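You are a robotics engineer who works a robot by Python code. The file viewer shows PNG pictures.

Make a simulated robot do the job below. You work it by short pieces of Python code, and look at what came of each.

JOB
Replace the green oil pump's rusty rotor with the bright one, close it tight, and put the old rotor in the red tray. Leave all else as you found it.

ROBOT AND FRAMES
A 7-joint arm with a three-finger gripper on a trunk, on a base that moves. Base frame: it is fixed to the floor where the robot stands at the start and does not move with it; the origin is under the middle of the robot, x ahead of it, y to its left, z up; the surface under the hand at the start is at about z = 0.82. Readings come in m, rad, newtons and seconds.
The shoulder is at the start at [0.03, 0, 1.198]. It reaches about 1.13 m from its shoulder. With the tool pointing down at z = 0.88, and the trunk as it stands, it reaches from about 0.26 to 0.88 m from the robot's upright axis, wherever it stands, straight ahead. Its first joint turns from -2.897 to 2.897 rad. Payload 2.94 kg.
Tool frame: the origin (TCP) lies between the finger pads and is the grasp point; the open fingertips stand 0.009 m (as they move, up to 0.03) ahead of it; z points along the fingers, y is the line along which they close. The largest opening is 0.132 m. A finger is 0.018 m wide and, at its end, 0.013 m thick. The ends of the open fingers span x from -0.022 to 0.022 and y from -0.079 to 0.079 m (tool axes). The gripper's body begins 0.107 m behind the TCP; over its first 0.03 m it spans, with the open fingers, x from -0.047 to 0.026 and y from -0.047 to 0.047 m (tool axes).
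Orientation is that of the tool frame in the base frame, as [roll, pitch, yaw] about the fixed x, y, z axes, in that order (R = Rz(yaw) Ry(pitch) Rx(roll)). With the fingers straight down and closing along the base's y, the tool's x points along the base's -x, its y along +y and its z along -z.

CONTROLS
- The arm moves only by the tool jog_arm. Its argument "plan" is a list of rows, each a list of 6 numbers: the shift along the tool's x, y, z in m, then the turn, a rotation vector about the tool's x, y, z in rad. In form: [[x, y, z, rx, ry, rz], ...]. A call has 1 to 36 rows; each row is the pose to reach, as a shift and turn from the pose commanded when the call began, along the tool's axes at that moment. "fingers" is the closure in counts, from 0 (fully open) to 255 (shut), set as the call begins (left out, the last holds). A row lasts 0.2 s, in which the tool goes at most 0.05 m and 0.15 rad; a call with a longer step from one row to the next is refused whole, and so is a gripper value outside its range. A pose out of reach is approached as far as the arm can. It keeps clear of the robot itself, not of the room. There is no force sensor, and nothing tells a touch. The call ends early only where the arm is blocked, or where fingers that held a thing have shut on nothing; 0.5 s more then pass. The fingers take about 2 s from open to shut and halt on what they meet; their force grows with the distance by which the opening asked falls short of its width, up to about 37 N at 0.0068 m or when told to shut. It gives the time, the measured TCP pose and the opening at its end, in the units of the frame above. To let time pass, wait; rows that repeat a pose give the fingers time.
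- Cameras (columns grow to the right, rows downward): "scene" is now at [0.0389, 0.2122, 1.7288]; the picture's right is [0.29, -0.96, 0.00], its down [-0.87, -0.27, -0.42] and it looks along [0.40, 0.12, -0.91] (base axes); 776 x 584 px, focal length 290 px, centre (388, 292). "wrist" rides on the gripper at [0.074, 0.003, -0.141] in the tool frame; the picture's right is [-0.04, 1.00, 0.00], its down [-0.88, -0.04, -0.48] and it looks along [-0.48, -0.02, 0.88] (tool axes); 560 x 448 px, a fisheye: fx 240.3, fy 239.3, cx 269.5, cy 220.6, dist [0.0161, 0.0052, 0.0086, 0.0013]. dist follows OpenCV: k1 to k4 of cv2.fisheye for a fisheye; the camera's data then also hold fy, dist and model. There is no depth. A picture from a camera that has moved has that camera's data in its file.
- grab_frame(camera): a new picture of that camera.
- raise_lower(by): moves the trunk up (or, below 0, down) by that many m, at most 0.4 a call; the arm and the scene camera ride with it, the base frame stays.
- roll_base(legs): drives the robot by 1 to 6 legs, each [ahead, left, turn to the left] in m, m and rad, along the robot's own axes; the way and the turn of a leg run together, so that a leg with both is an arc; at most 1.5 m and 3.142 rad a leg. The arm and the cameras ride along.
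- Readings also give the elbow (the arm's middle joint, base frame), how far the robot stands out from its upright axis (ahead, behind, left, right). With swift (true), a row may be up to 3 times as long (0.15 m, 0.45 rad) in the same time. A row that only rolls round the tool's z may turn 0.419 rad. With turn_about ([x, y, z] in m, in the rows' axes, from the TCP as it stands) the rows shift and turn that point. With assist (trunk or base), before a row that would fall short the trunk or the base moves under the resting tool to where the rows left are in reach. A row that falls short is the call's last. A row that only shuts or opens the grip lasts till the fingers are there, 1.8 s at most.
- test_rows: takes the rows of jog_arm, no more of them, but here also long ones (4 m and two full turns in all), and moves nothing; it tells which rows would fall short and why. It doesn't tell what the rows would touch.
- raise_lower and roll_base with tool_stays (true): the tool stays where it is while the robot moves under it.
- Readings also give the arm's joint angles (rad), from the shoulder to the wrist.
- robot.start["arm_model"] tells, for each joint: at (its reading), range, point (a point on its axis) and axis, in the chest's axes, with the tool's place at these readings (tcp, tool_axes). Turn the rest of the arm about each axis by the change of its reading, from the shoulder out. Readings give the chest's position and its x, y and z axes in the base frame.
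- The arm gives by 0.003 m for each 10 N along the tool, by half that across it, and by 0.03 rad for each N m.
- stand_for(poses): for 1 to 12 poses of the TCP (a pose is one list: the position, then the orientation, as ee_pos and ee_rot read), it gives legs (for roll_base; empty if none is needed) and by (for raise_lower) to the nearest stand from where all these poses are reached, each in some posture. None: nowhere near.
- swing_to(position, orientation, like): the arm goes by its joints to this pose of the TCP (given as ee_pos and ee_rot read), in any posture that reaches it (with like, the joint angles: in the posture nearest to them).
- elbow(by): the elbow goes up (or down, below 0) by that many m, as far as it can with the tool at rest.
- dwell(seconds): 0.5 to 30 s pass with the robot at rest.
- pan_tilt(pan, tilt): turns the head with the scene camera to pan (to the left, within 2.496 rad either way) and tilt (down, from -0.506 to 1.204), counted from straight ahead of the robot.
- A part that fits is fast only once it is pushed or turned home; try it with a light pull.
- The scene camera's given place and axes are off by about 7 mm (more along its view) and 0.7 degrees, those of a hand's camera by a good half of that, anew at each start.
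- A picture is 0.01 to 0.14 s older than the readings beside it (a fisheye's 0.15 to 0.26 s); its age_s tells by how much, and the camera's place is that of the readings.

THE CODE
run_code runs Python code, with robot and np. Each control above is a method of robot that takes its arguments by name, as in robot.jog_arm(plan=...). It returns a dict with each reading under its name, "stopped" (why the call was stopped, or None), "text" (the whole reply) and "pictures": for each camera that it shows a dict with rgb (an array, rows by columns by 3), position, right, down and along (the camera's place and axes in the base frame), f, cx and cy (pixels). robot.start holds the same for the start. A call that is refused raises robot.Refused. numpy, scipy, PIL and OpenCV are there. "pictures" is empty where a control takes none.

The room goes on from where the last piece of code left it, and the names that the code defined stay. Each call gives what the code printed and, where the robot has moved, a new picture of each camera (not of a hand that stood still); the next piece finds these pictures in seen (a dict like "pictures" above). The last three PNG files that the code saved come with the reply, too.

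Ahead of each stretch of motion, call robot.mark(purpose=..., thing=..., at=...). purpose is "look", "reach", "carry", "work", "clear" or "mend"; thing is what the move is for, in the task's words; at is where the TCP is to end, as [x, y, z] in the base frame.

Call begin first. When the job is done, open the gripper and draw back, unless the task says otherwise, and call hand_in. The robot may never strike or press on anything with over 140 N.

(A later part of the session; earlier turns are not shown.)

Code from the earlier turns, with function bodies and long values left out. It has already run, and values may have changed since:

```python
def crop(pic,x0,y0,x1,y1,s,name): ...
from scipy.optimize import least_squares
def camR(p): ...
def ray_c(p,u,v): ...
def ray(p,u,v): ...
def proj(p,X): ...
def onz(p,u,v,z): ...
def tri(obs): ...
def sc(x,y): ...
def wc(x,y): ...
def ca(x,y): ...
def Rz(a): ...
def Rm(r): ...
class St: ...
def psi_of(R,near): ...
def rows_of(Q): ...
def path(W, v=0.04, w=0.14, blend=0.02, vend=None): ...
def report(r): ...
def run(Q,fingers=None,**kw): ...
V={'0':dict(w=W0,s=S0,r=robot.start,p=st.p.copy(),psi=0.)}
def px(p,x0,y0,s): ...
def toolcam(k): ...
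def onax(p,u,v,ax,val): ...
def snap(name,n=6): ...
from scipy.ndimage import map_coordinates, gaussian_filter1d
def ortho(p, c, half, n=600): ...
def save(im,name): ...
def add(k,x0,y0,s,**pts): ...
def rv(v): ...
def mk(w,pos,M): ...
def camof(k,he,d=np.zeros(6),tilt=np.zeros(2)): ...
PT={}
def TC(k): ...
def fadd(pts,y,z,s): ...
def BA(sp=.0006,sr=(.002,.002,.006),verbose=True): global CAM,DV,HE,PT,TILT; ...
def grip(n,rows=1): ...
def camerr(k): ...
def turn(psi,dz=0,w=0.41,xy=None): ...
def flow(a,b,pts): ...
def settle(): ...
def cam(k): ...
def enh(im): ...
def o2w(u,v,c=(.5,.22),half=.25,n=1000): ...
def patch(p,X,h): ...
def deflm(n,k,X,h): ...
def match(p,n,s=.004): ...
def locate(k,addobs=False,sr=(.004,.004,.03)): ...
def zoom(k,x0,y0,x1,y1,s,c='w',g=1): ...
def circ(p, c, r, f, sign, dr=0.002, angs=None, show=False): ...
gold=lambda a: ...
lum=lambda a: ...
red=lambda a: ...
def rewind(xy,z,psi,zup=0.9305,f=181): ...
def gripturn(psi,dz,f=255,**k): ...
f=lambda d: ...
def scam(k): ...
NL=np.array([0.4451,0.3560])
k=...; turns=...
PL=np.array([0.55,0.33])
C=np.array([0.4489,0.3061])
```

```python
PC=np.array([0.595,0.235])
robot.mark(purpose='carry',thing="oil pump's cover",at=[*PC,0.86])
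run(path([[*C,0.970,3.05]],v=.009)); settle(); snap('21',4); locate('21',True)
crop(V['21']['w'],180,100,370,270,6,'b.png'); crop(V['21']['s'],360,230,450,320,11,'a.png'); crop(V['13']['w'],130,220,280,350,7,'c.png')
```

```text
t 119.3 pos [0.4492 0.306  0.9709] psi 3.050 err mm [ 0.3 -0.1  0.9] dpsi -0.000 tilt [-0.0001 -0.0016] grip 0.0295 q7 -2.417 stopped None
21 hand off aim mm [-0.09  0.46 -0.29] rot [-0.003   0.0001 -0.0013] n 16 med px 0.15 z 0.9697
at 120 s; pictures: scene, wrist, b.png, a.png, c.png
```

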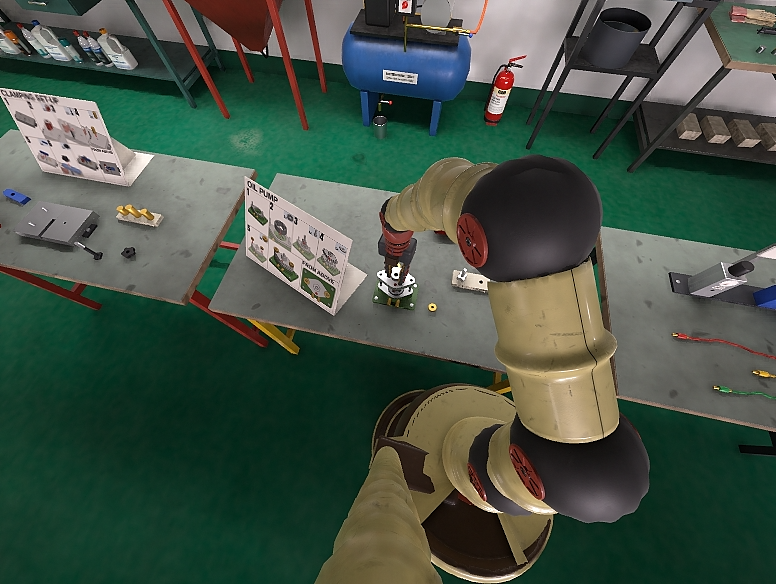

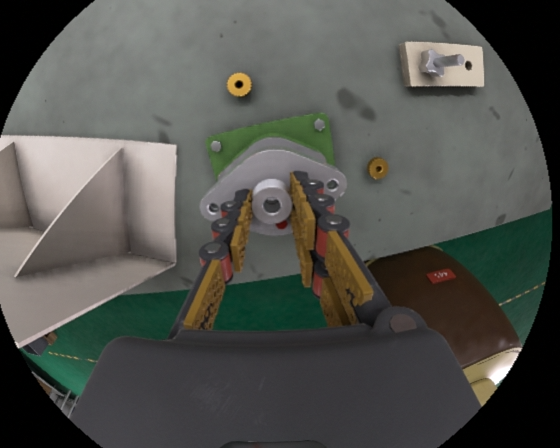

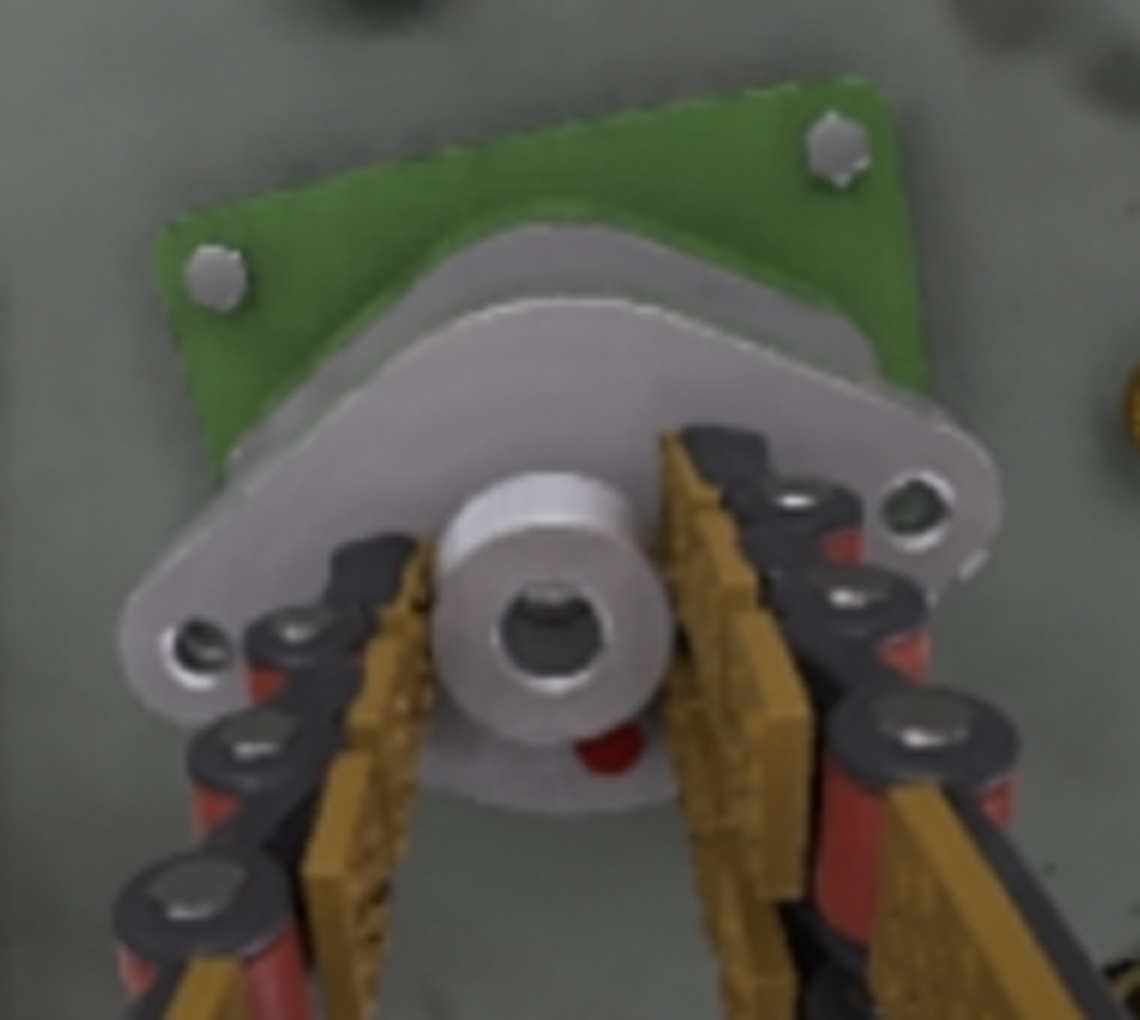

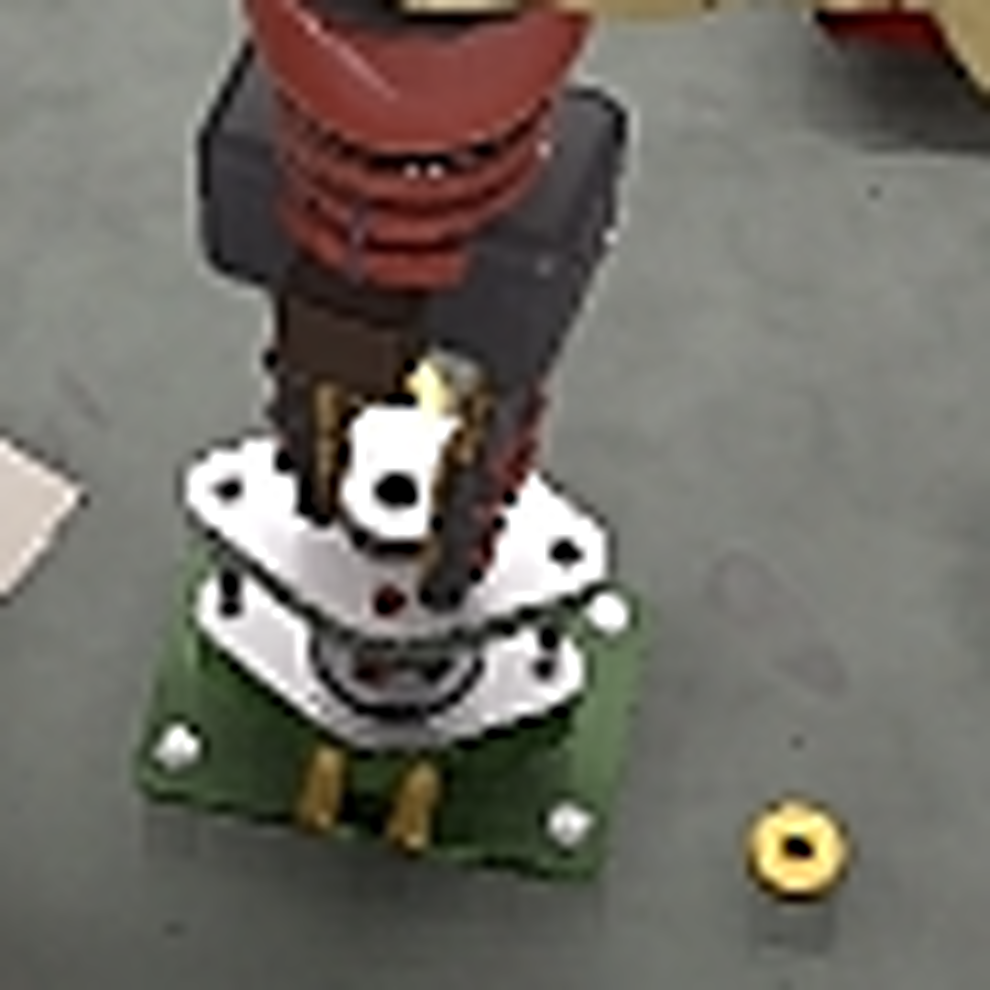

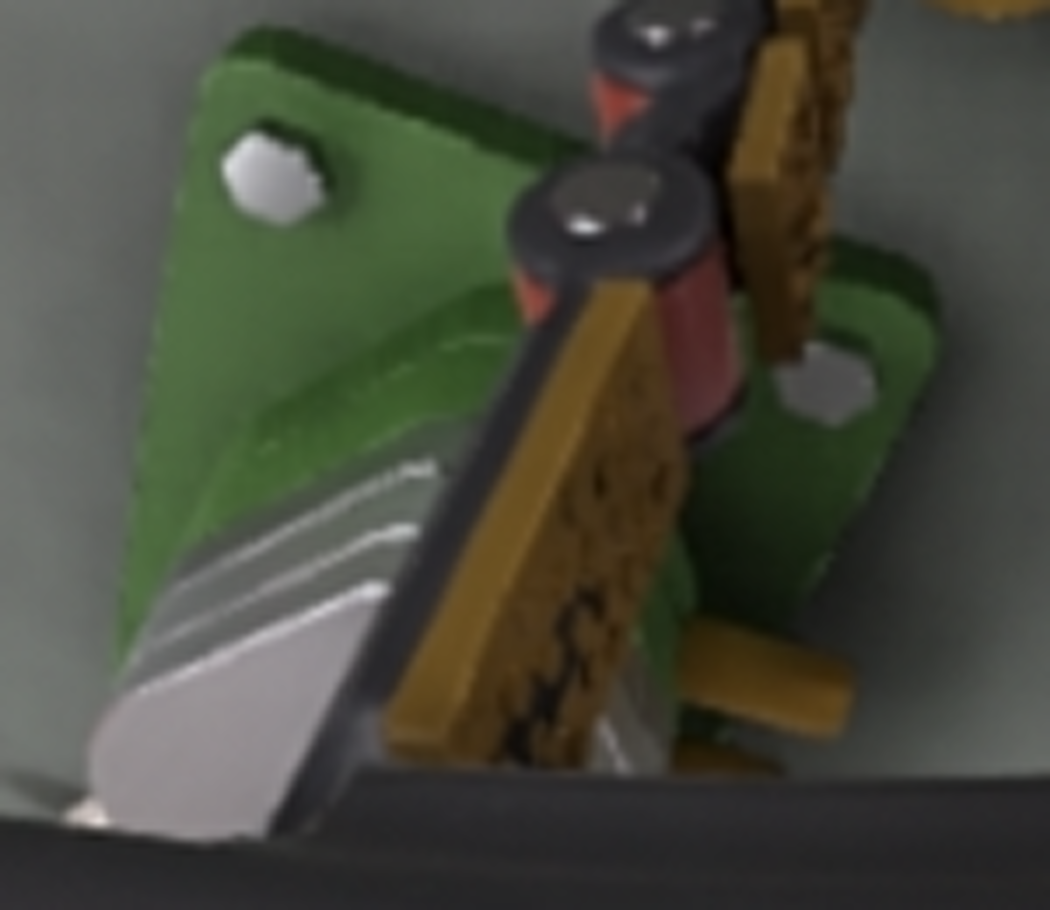

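```python
w20=px(cam('20'),180,100,6);w21=px(cam('21'),180,100,6);w18=px(cam('18'),170,100,4.5)
A=onz(*w20(565,297),.8793);print('apex',A)
print('pump top',onax(*w21(555,224),0,A[0]))
for uv in[(455,970),(455,932),(462,893),(465,857),(470,805)]: print(onax(*w18(*uv),0,A[0]))
for uv in[(197,652),(917,511)]: print('hole',onz(*w21(*uv),.8793+.058))
s21=px(scam('21'),360,230,11)
print(onax(*s21(385,748),0,2*.4487-A[0]),onax(*s21(385,640),0,2*.4487-A[0]),onax(*s21(385,660),0,2*.4487-A[0]))
```

```text
apex [0.4863 0.2999 0.8793]
pump top [0.4863 0.3    0.8642]
[0.4863 0.3128 0.8804]
[0.4863 0.3128 0.8721]
[0.4863 0.3116 0.8626]
[0.4863 0.311  0.8534]
[0.4863 0.3099 0.8387]
hole [0.4463 0.3557 0.9373]
hole [0.4536 0.2571 0.9373]
[0.4111 0.2963 0.8653] [0.4111 0.2982 0.9388] [0.4111 0.2979 0.9259]
at 120 s; pictures: none, as the robot has not moved
```

```python
robot.mark(purpose='carry',thing="oil pump's cover",at=[*PC,0.8655])
run(path([[0.52,0.271,0.972,3.05],[*PC,0.92,3.05],[*PC,0.8655,3.05]],blend=.03,vend=.002)); settle(); snap('22',4); locate('22')
crop(V['22']['w'],140,120,370,330,5,'b.png'); crop(V['22']['s'],360,230,450,320,11,'a.png')
```

```text
t 121.8 pos [0.5953 0.2338 0.8674] psi 3.050 err mm [ 0.3 -1.2  1.9] dpsi -0.000 tilt [ 0.0039 -0.001 ] grip 0.0295 q7 -2.656 stopped None
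22 hand off aim mm [ 0.4  -1.12  1.43] rot [-0.0003 -0.0033 -0.0002] n 11 med px 0.17 z 0.8669
at 122 s; pictures: scene, wrist, b.png, a.png
```

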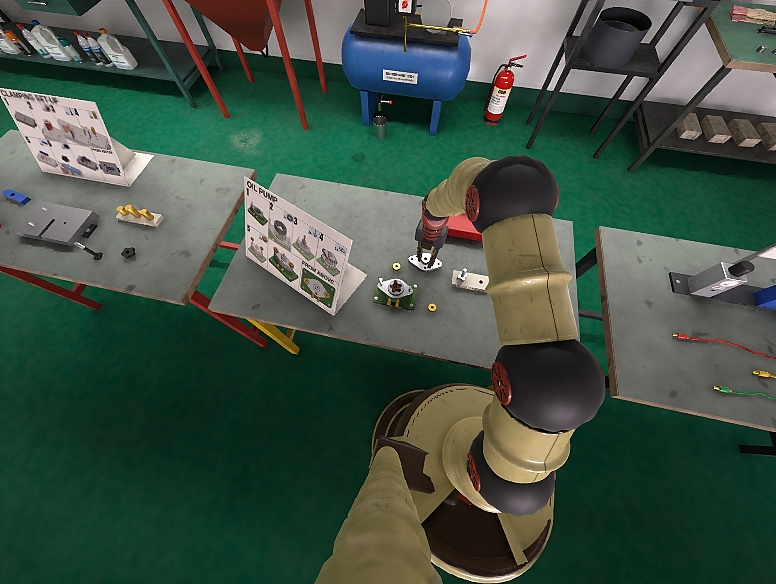

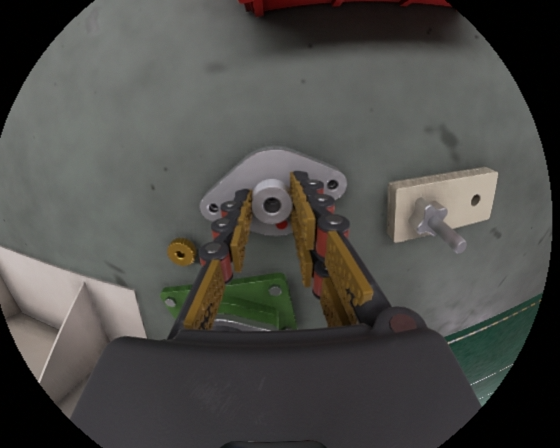

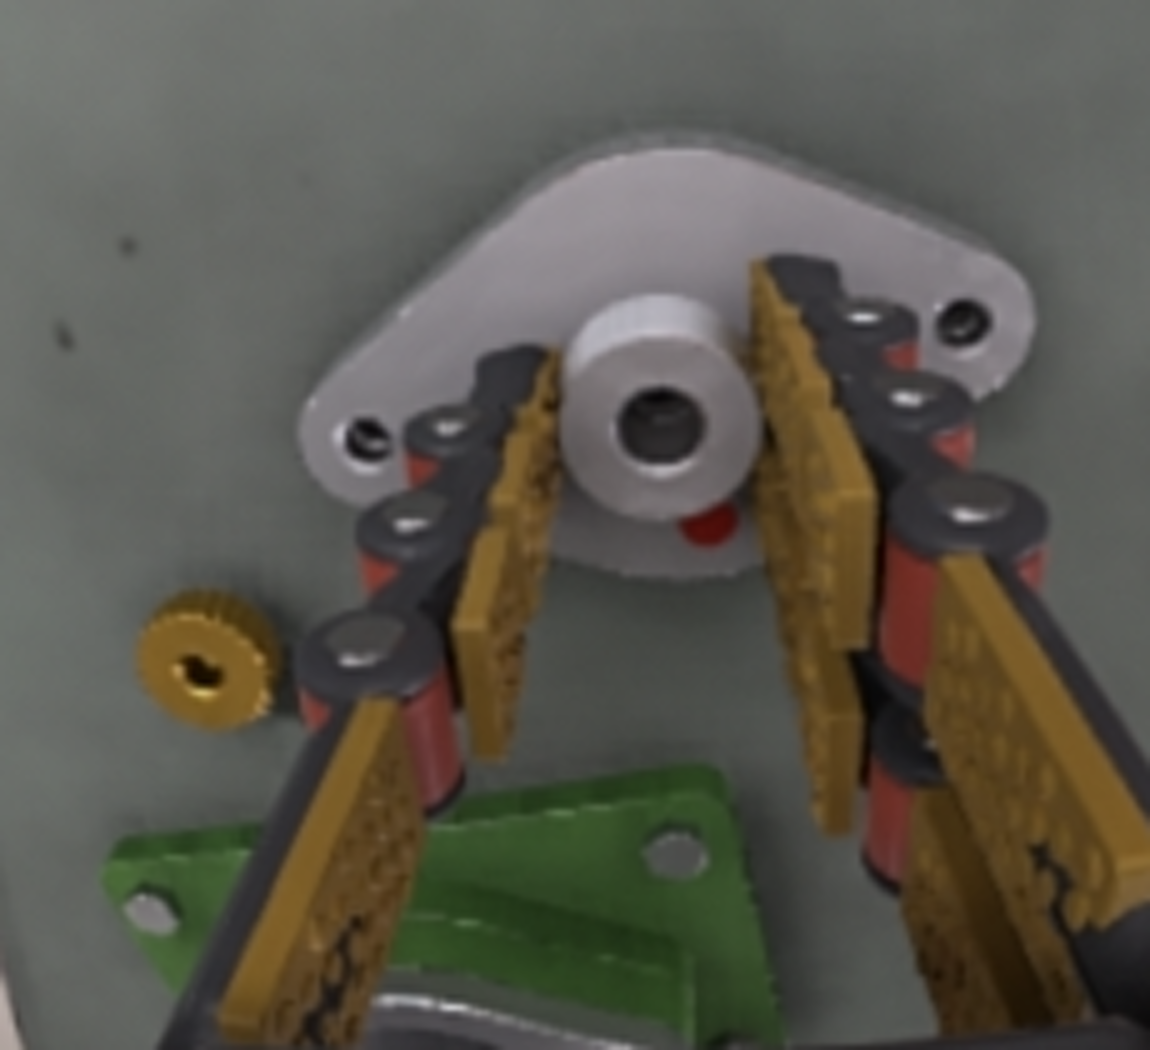

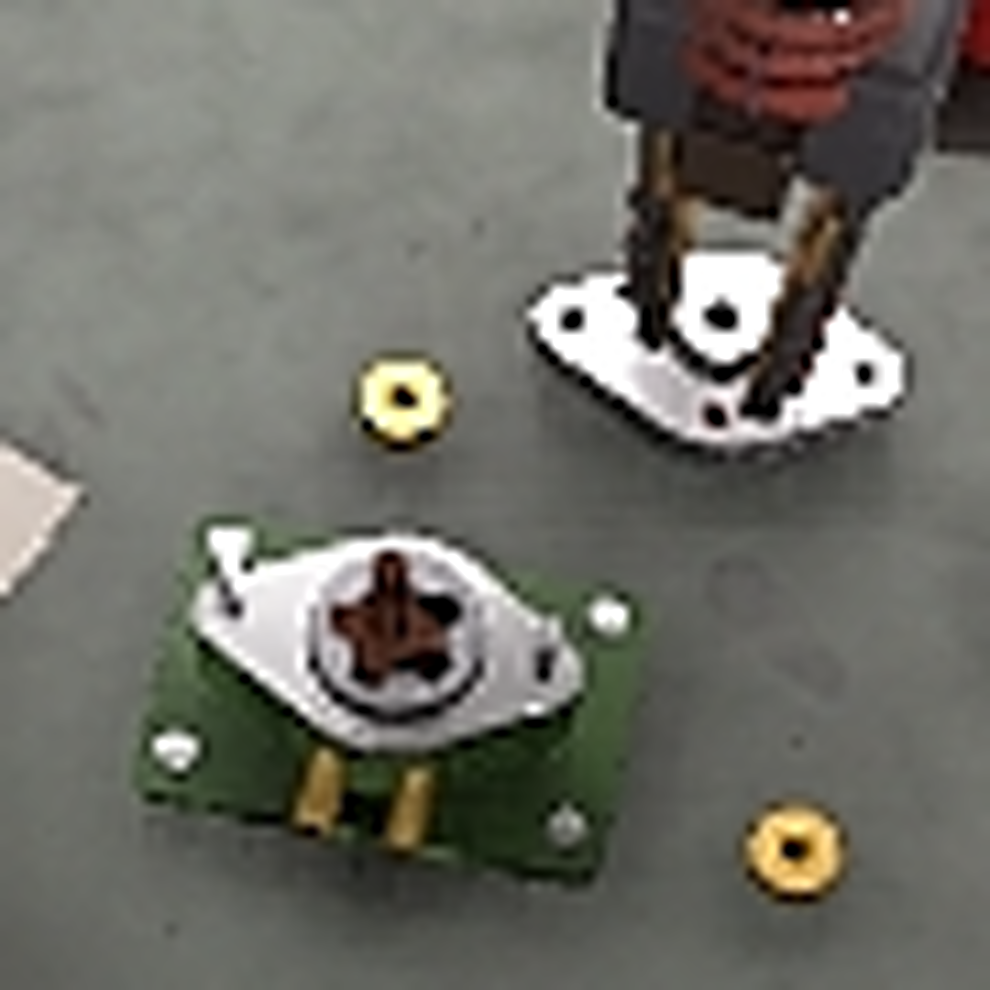

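```python
robot.mark(purpose='clear',thing="oil pump's cover",at=[*PC,0.8655])
grip(172); snap('23',4); locate('23',True)
robot.mark(purpose='reach',thing="rusty rotor",at=[*C,0.908])
run(path([[*PC,0.925,3.05],[0.49,0.286,0.962,3.05],[*C,0.955,3.05]],blend=.03,vend=.003)); settle(); snap('24',5); locate('24',True)
crop(V['23']['w'],140,120,370,330,5,'b.png'); save(ortho(cam('24'),[*C,.871],.065,1040),'a.png')
```

```text
t 123.0 pos [0.5956 0.2338 0.8672] psi 3.050 err mm [ 0.6 -1.2  1.7] dpsi -0.000 tilt [ 0.0019 -0.0008] grip 0.0425 q7 -2.656 stopped None
23 hand off aim mm [ 1.09 -1.1   1.34] rot [-0.0005 -0.0009 -0.0009] n 11 med px 0.14 z 0.8668
t 125.1 pos [0.4482 0.304  0.9571] psi 3.050 err mm [-0.7 -2.1  2.1] dpsi -0.000 tilt [ 0.0057 -0.0031] grip 0.0428 q7 -2.414 stopped None
24 hand off aim mm [-1.04 -1.76  0.48] rot [-0.0026 -0.004  -0.001 ] n 17 med px 0.12 z 0.9555
at 126 s; pictures: scene, wrist, b.png, a.png
```

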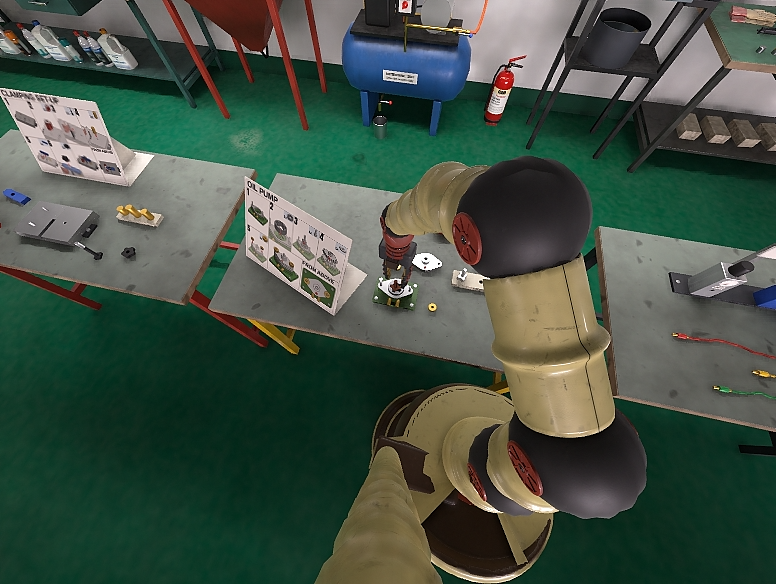

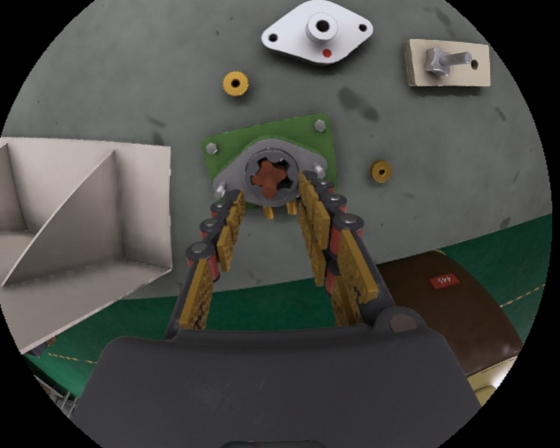

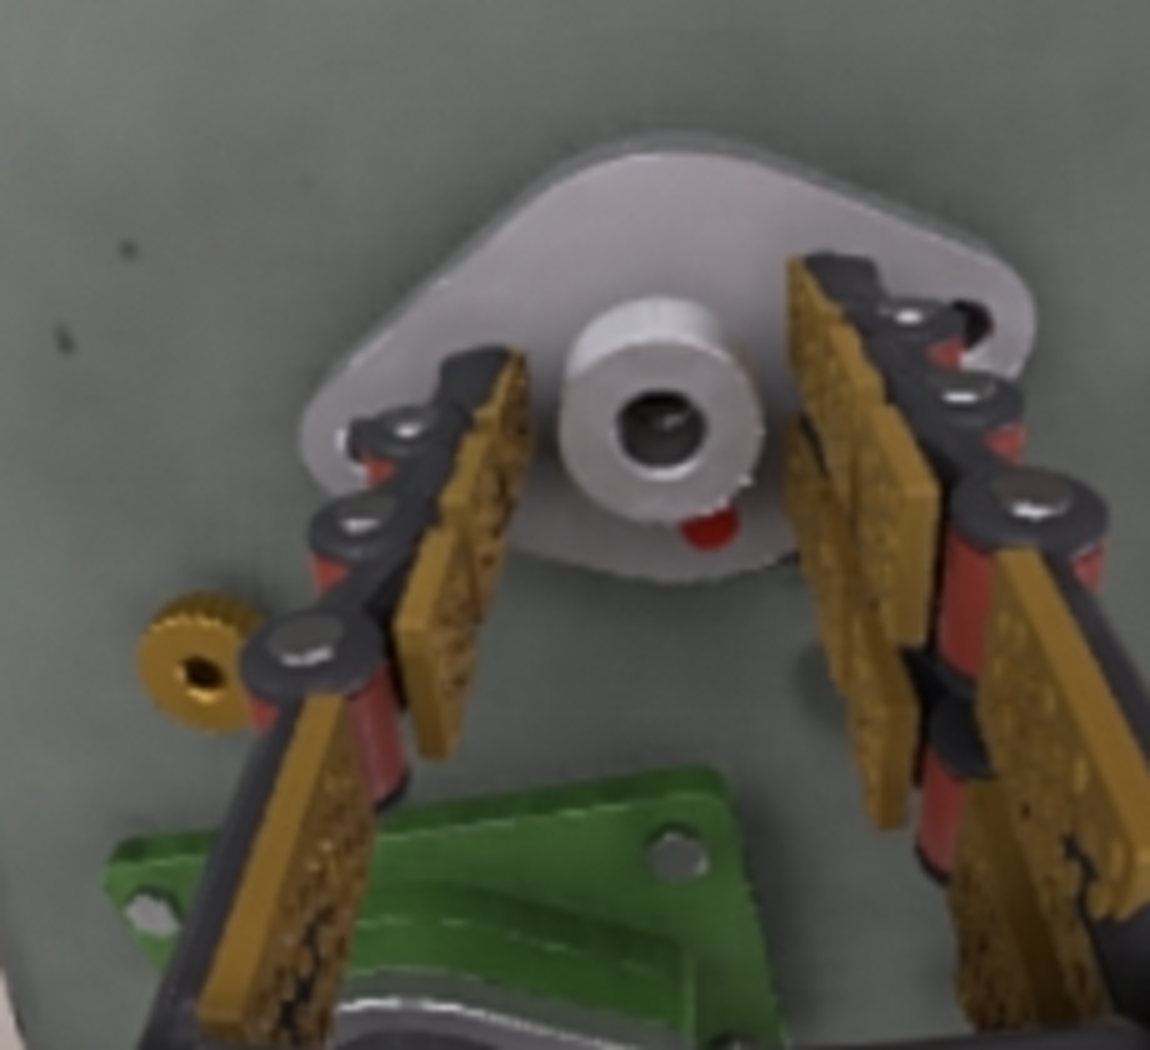

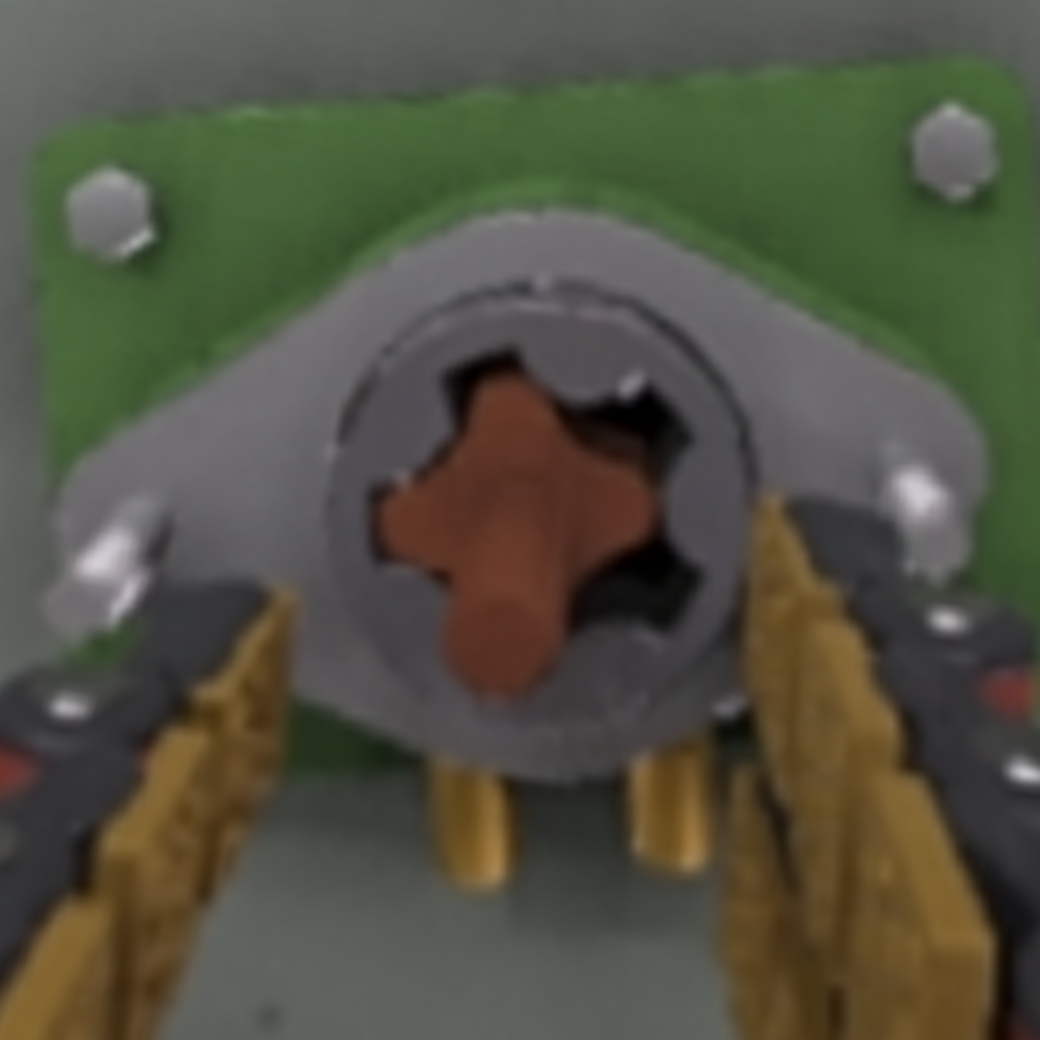

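```python
def lobes(p,c,f,sign,angs,r0=.0145,a0=.003,ph=0.,dr=.0025):
    c=np.array(c,float); img=f(p['rgb'].astype(float)); angs=np.radians(angs); q=np.array([c[0],c[1],r0,a0,ph,0.])
    mod=lambda q,a:q[2]+q[3]*np.cos(4*(a-q[4]))+q[5]*np.cos(8*(a-q[4]))
    for it in range(3):
        rr=mod(q,angs)[:,None]+np.linspace(-dr,dr,41); X=np.stack([q[0]+rr*np.cos(angs)[:,None],q[1]+rr*np.sin(angs)[:,None],0*rr+c[2]],-1)
        E=proj(p,X.reshape(-1,3)).reshape(len(angs),41,2); v=map_coordinates(img,[E[...,1],E[...,0]],order=3); gr=gaussian_filter1d(v,2,axis=1,order=1,mode='nearest')*sign
        i=gr.argmax(1); ok=(i>0)&(i<40); XY=X[np.arange(len(angs)),i,:2][ok]
        def res(q):
            d=XY-q[:2]; return (np.linalg.norm(d,axis=1)-mod(q,np.arctan2(d[:,1],d[:,0])))/.0002
        q=least_squares(res,q,loss='cauchy',x_scale=[.001]*4+[.05,.001]).x; dr=max(dr*.7,.0012)
    return q
print(lobes(cam('24'),[.4487,.3066,.871],lambda a:a[...,0]-a[...,2],-1,np.arange(-125,125,3),ph=.075))
for k in['0','19','21','24']: print(k,lobes(cam(k),[*PT['newtop'][:2],.853],lambda a:a[...,2]-.8*a[...,0],-1,np.arange(0,360,3),ph=.6))
save(np.hstack([ortho(cam(k),[*PT['newtop'][:2],.853],.03,400) for k in['0','13','24','22']]),'c.png')
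run(path([[0.4493,0.3078,0.918,3.05]]),fingers=205); grip(255); snap('25',5); locate('25')
save(ortho(cam('25'),[*C,.871],.065,1040),'a.png')
```

```text
[0.4494 0.3064 0.0145 0.003  0.0646 0.0001]
0 [0.5648 0.0951 0.014  0.0029 0.5008 0.0003]
19 [0.5647 0.0967 0.0145 0.003  0.5144 0.0003]
21 [0.5642 0.0959 0.0143 0.0031 0.5148 0.0001]
24 [0.5647 0.0957 0.015  0.003  0.5311 0.    ]
t 126.7 pos [0.4485 0.307  0.9188] psi 3.052 err mm [-0.8 -0.8  0.8] dpsi 0.002 tilt [0.0011 0.0015] grip 0.0256 q7 -2.423 stopped None
t 127.8 pos [0.4498 0.3079 0.9187] psi 3.050 err mm [0.5 0.1 0.7] dpsi -0.000 tilt [-0.0018  0.0028] grip 0.0104 q7 -2.423 stopped None
25 hand off aim mm [-0.47 -0.27 -0.58] rot [-0.0008  0.002  -0.0001] n 14 med px 0.13 z 0.9174
at 128 s; pictures: scene, wrist, c.png, a.png
```

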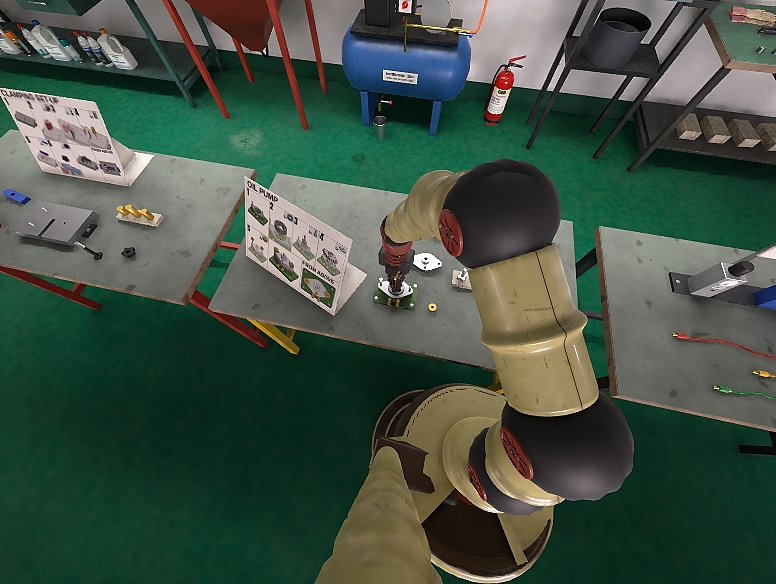

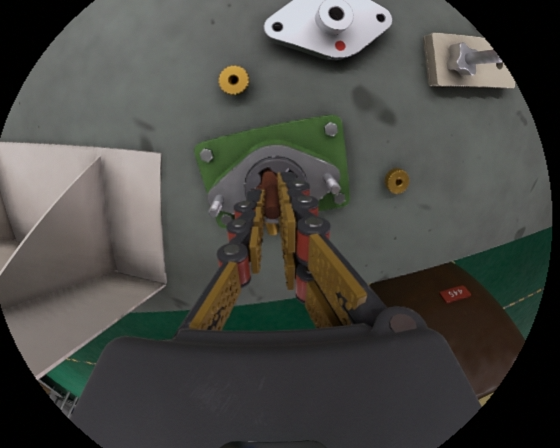

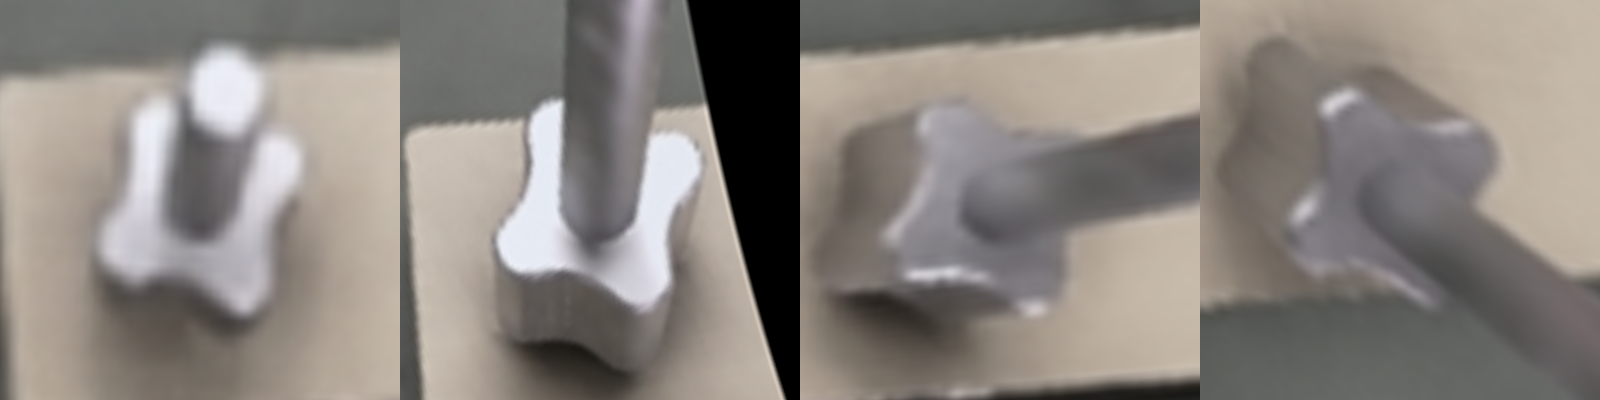

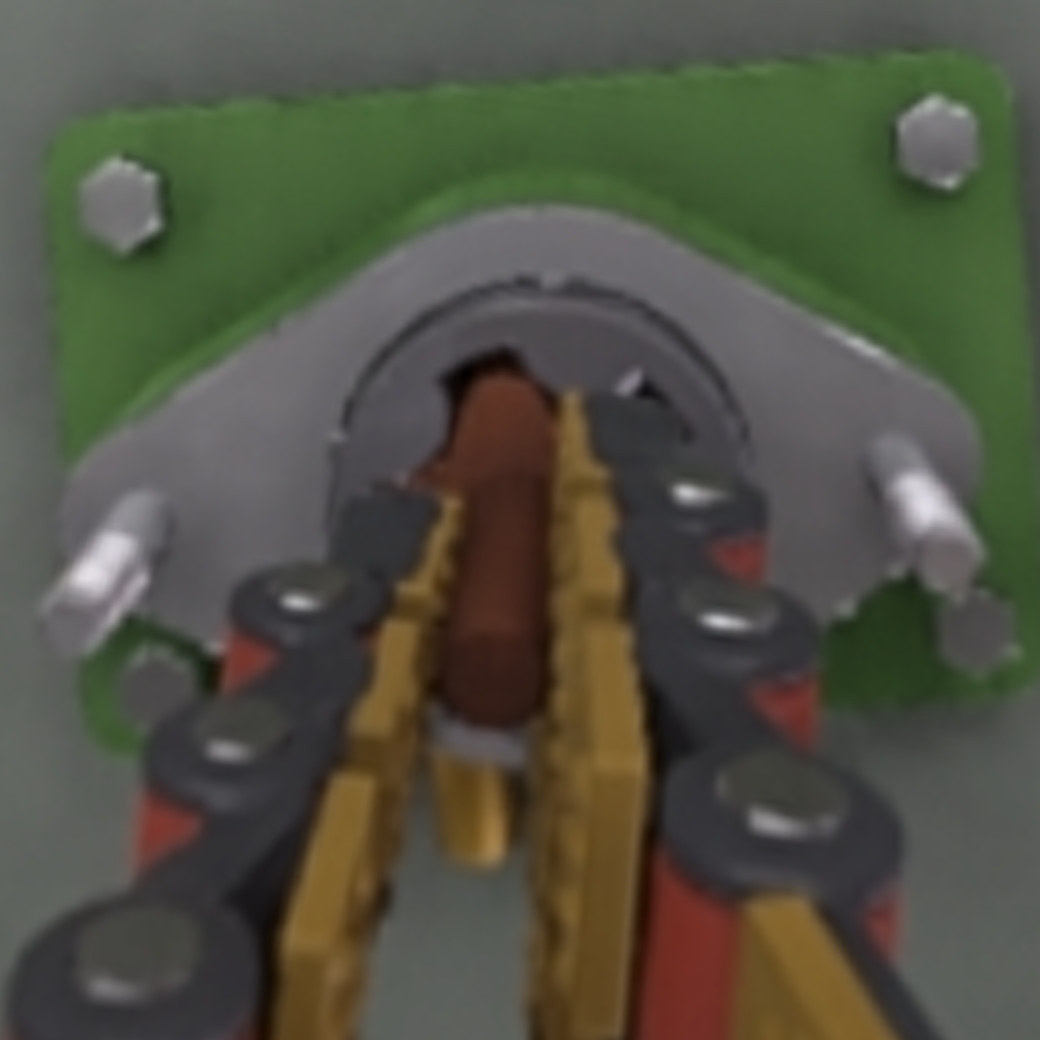

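```python
robot.mark(purpose='carry',thing="rusty rotor",at=[0.80,0.15,0.90])
run(path([[0.4493,0.3075,0.972,3.05]],v=.01)); settle(); snap('26',5); locate('26',True)
save(ortho(cam('26'),[*C,.871],.065,1040),'a.png'); crop(V['26']['s'],360,230,450,320,11,'b.png')
Sc=scam('1'); s1=px(Sc,365,190,8); s0=px(scam('0'),430,195,12)
print('NL',tri([s0(55,358),(cam('0'),80+787/3,160+355/3)]));print('NR',tri([s1(990,358),(cam('0'),80+449/3,160+385/3)]))
for uv in[(130,10)]: print(onz(*s0(*uv),.86))
print(onz(cam('22'),258,16,.816),onz(cam('0'),80+760/3,160+318/3,.816),onz(cam('0'),80+470/3,160+342/3,.816))
print(robot.test_rows(plan=rows_of([[0.80,0.15,0.98,3.05],[0.80,0.15,0.895,3.05]]))['text'])
```

```text
t 129.5 pos [0.448  0.3073 0.9731] psi 3.050 err mm [-1.3 -0.2  1.1] dpsi -0.000 tilt [-0.0018  0.0028] grip 0.0104 q7 -2.423 stopped None
26 hand off aim mm [-0.46 -0.44 -0.06] rot [ 0.0011  0.0013 -0.0004] n 18 med px 0.14 z 0.9719
NL (array([0.7373, 0.2345, 0.8663]), [array([-0.1,  0.2]), array([-0.1,  0.6])])
NR (array([0.7687, 0.0312, 0.8453]), [array([-0.2, -0.2]), array([-0.5, -0.3])])
[0.89   0.2417 0.86  ]
[0.7405 0.2245 0.816 ] [0.7481 0.2305 0.816 ] [0.7588 0.0435 0.816 ]
every row is in reach
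at 130 s; pictures: scene, wrist, a.png, b.png
```

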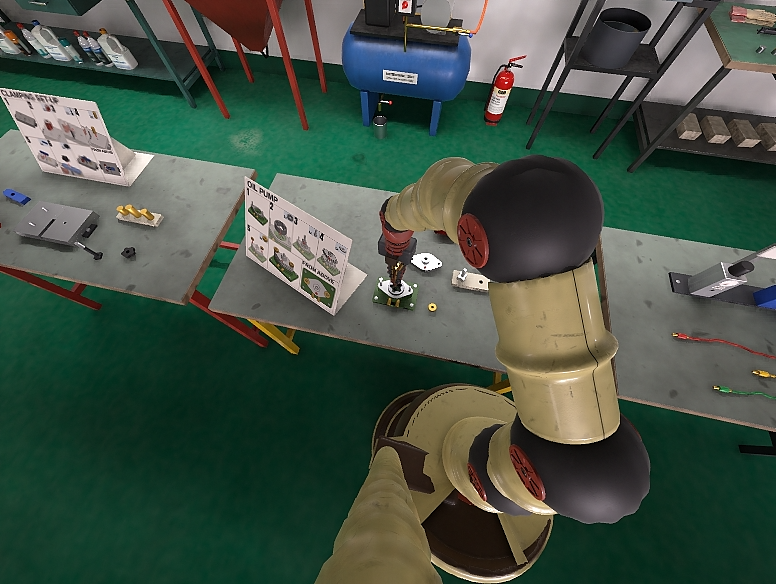

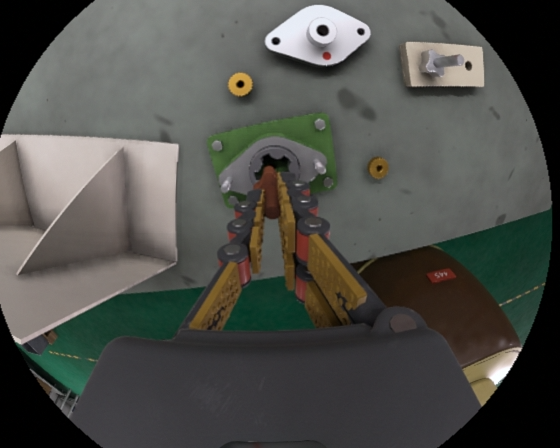

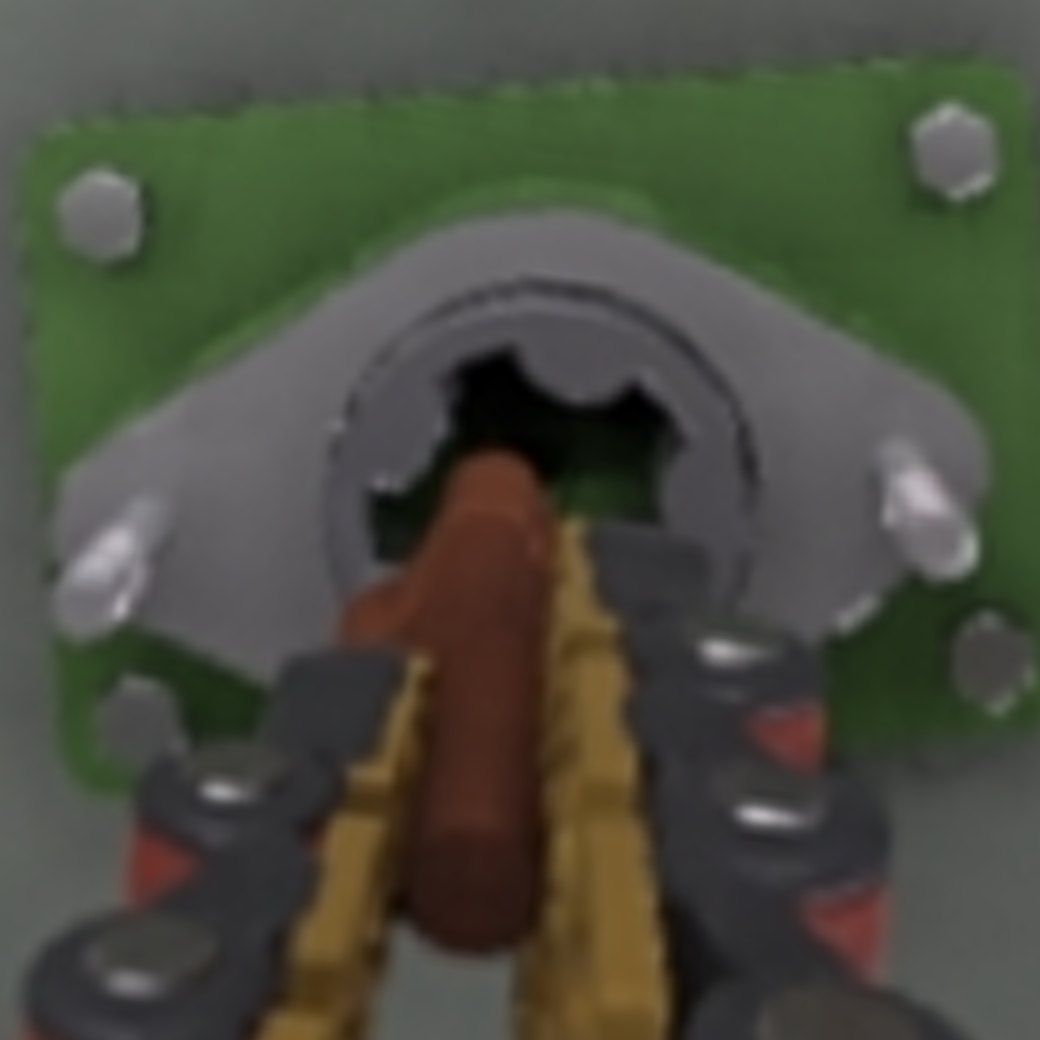

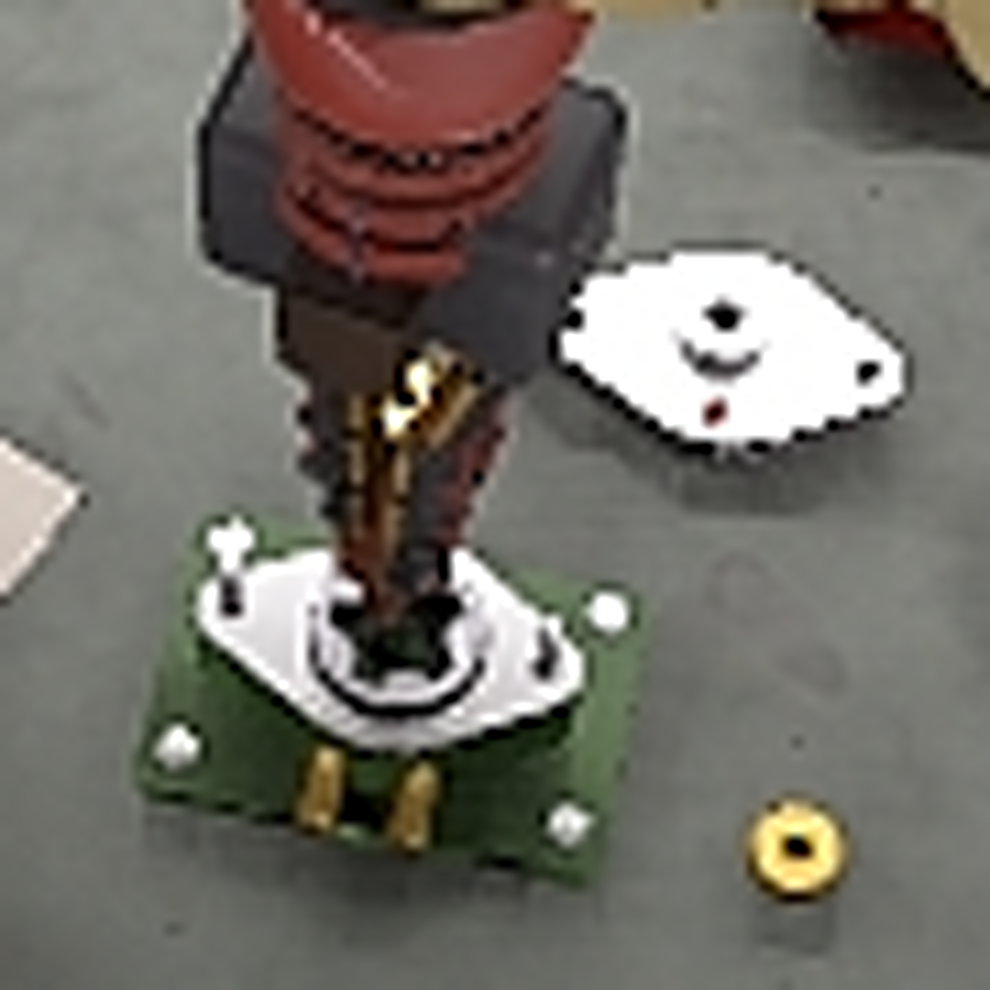

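```python
run(path([[0.50,0.284,0.988,3.0],[0.805,0.145,0.985,2.6],[0.805,0.145,0.905,2.5]],v=.048,blend=.035)); settle(); snap('27',4)
crop(V['27']['s'],410,160,520,260,9,'b.png'); crop(V['27']['w'],120,60,440,330,3.5,'a.png')
```

```text
t 133.2 pos [0.8046 0.1449 0.9073] psi 2.497 err mm [-0.4 -0.1  2.3] dpsi -0.003 tilt [0.0006 0.0041] grip 0.0104 q7 -2.318 stopped None
at 134 s; pictures: scene, wrist, b.png, a.png
```

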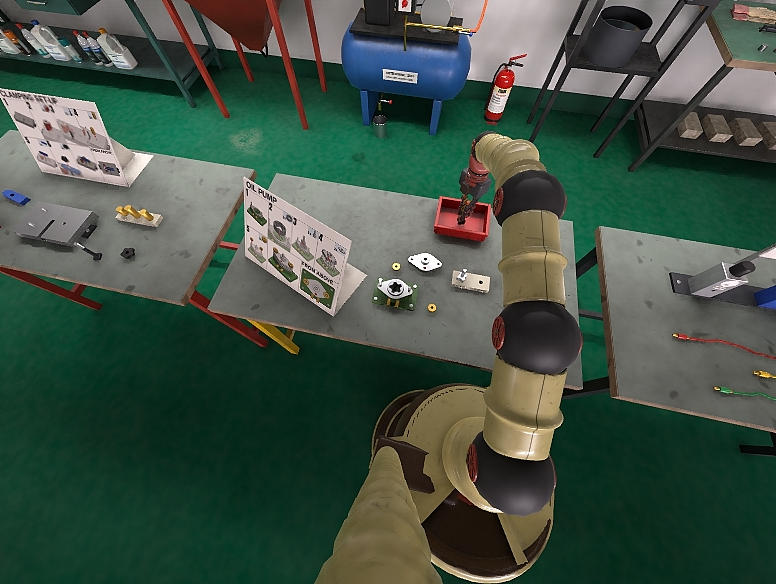

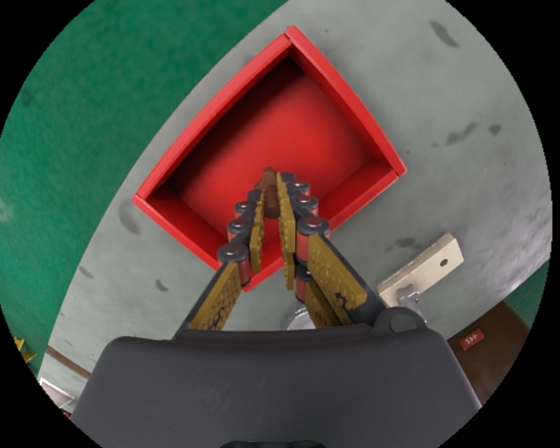

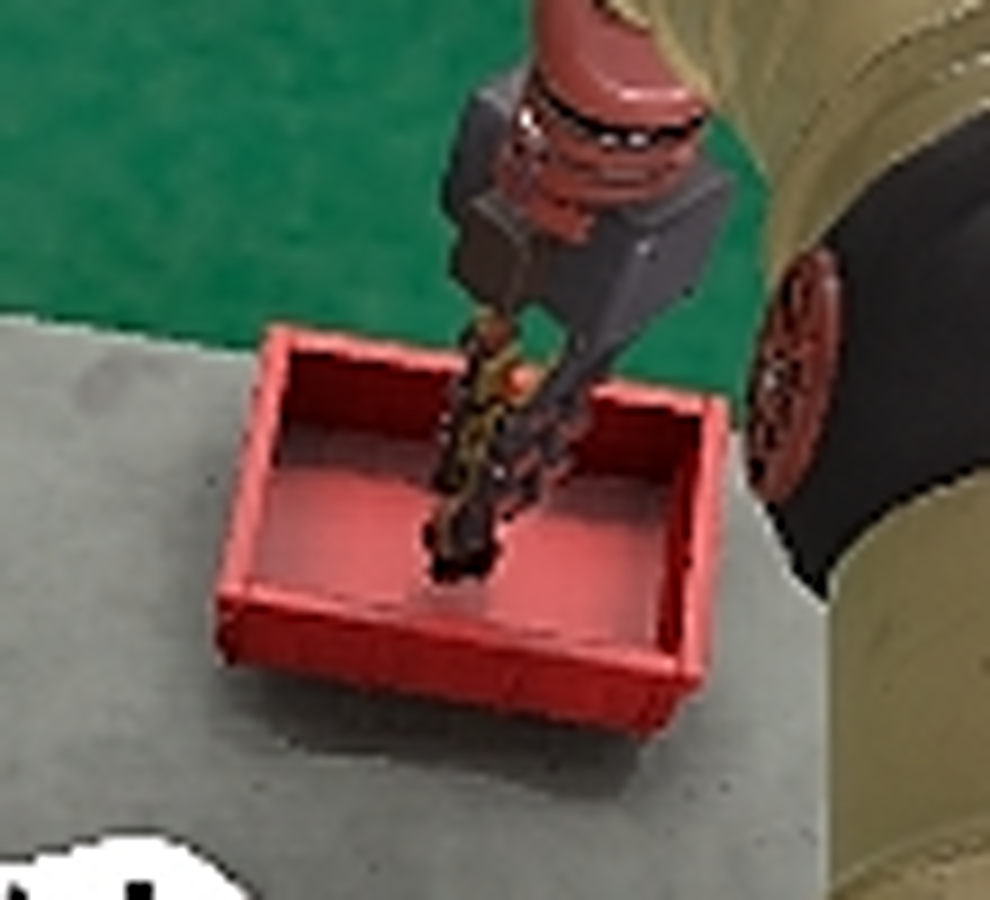

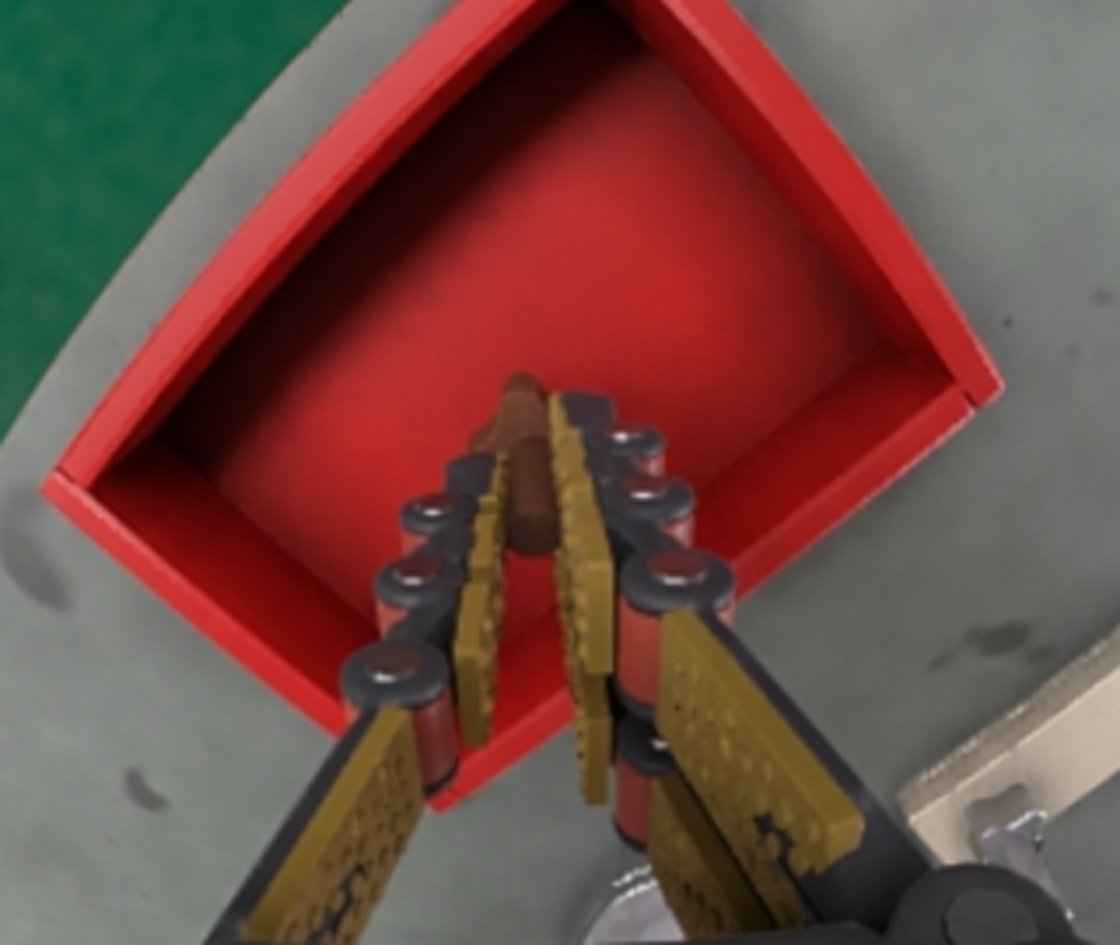

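```python
run(path([[0.808,0.145,0.896,2.5]],v=.005)); settle(); snap('28',4)
print(flow(V['27']['w']['rgb'],V['28']['w']['rgb'],[(292,29),(405,170),(134,200),(443,263)]).ravel())
for X in [onz(cam('27'),292,29,.865),onz(cam('27'),405,170,.865),onz(cam('27'),134,200,.865),PT['hole']]: print(proj(cam('28'),X)-proj(cam('27'),X),end=' ')
camerr('27');camerr('28')
```

```text
t 134.3 pos [0.8088 0.1458 0.8979] psi 2.499 err mm [0.8 0.8 1.9] dpsi -0.001 tilt [0.0006 0.0041] grip 0.0104 q7 -2.318 stopped None
[ 4.7033 -0.6024  7.1442  5.3718 -1.2478  5.2984  4.2233  4.9013]
[[ 3.9247 -0.4728]] [[6.3918 5.8568]] [[-2.3667  6.3281]] [[3.7315 5.1088]] 27 cam pos err [-2.5 -2.5  1.2] tcp from cam [-2.3 -1.8  1.4] rot [ 0.0041 -0.0001 -0.0028] [-0.182, 0.935, 0.326, 0.864, 0.003, 1.007, -2.32]
28 cam pos err [-1.1 -1.   2.5] tcp from cam [-0.8 -0.2  2.6] rot [ 0.0048 -0.0018 -0.0014] [-0.182, 0.958, 0.321, 0.845, 0.005, 1.007, -2.32]
at 135 s; pictures: scene, wrist
```

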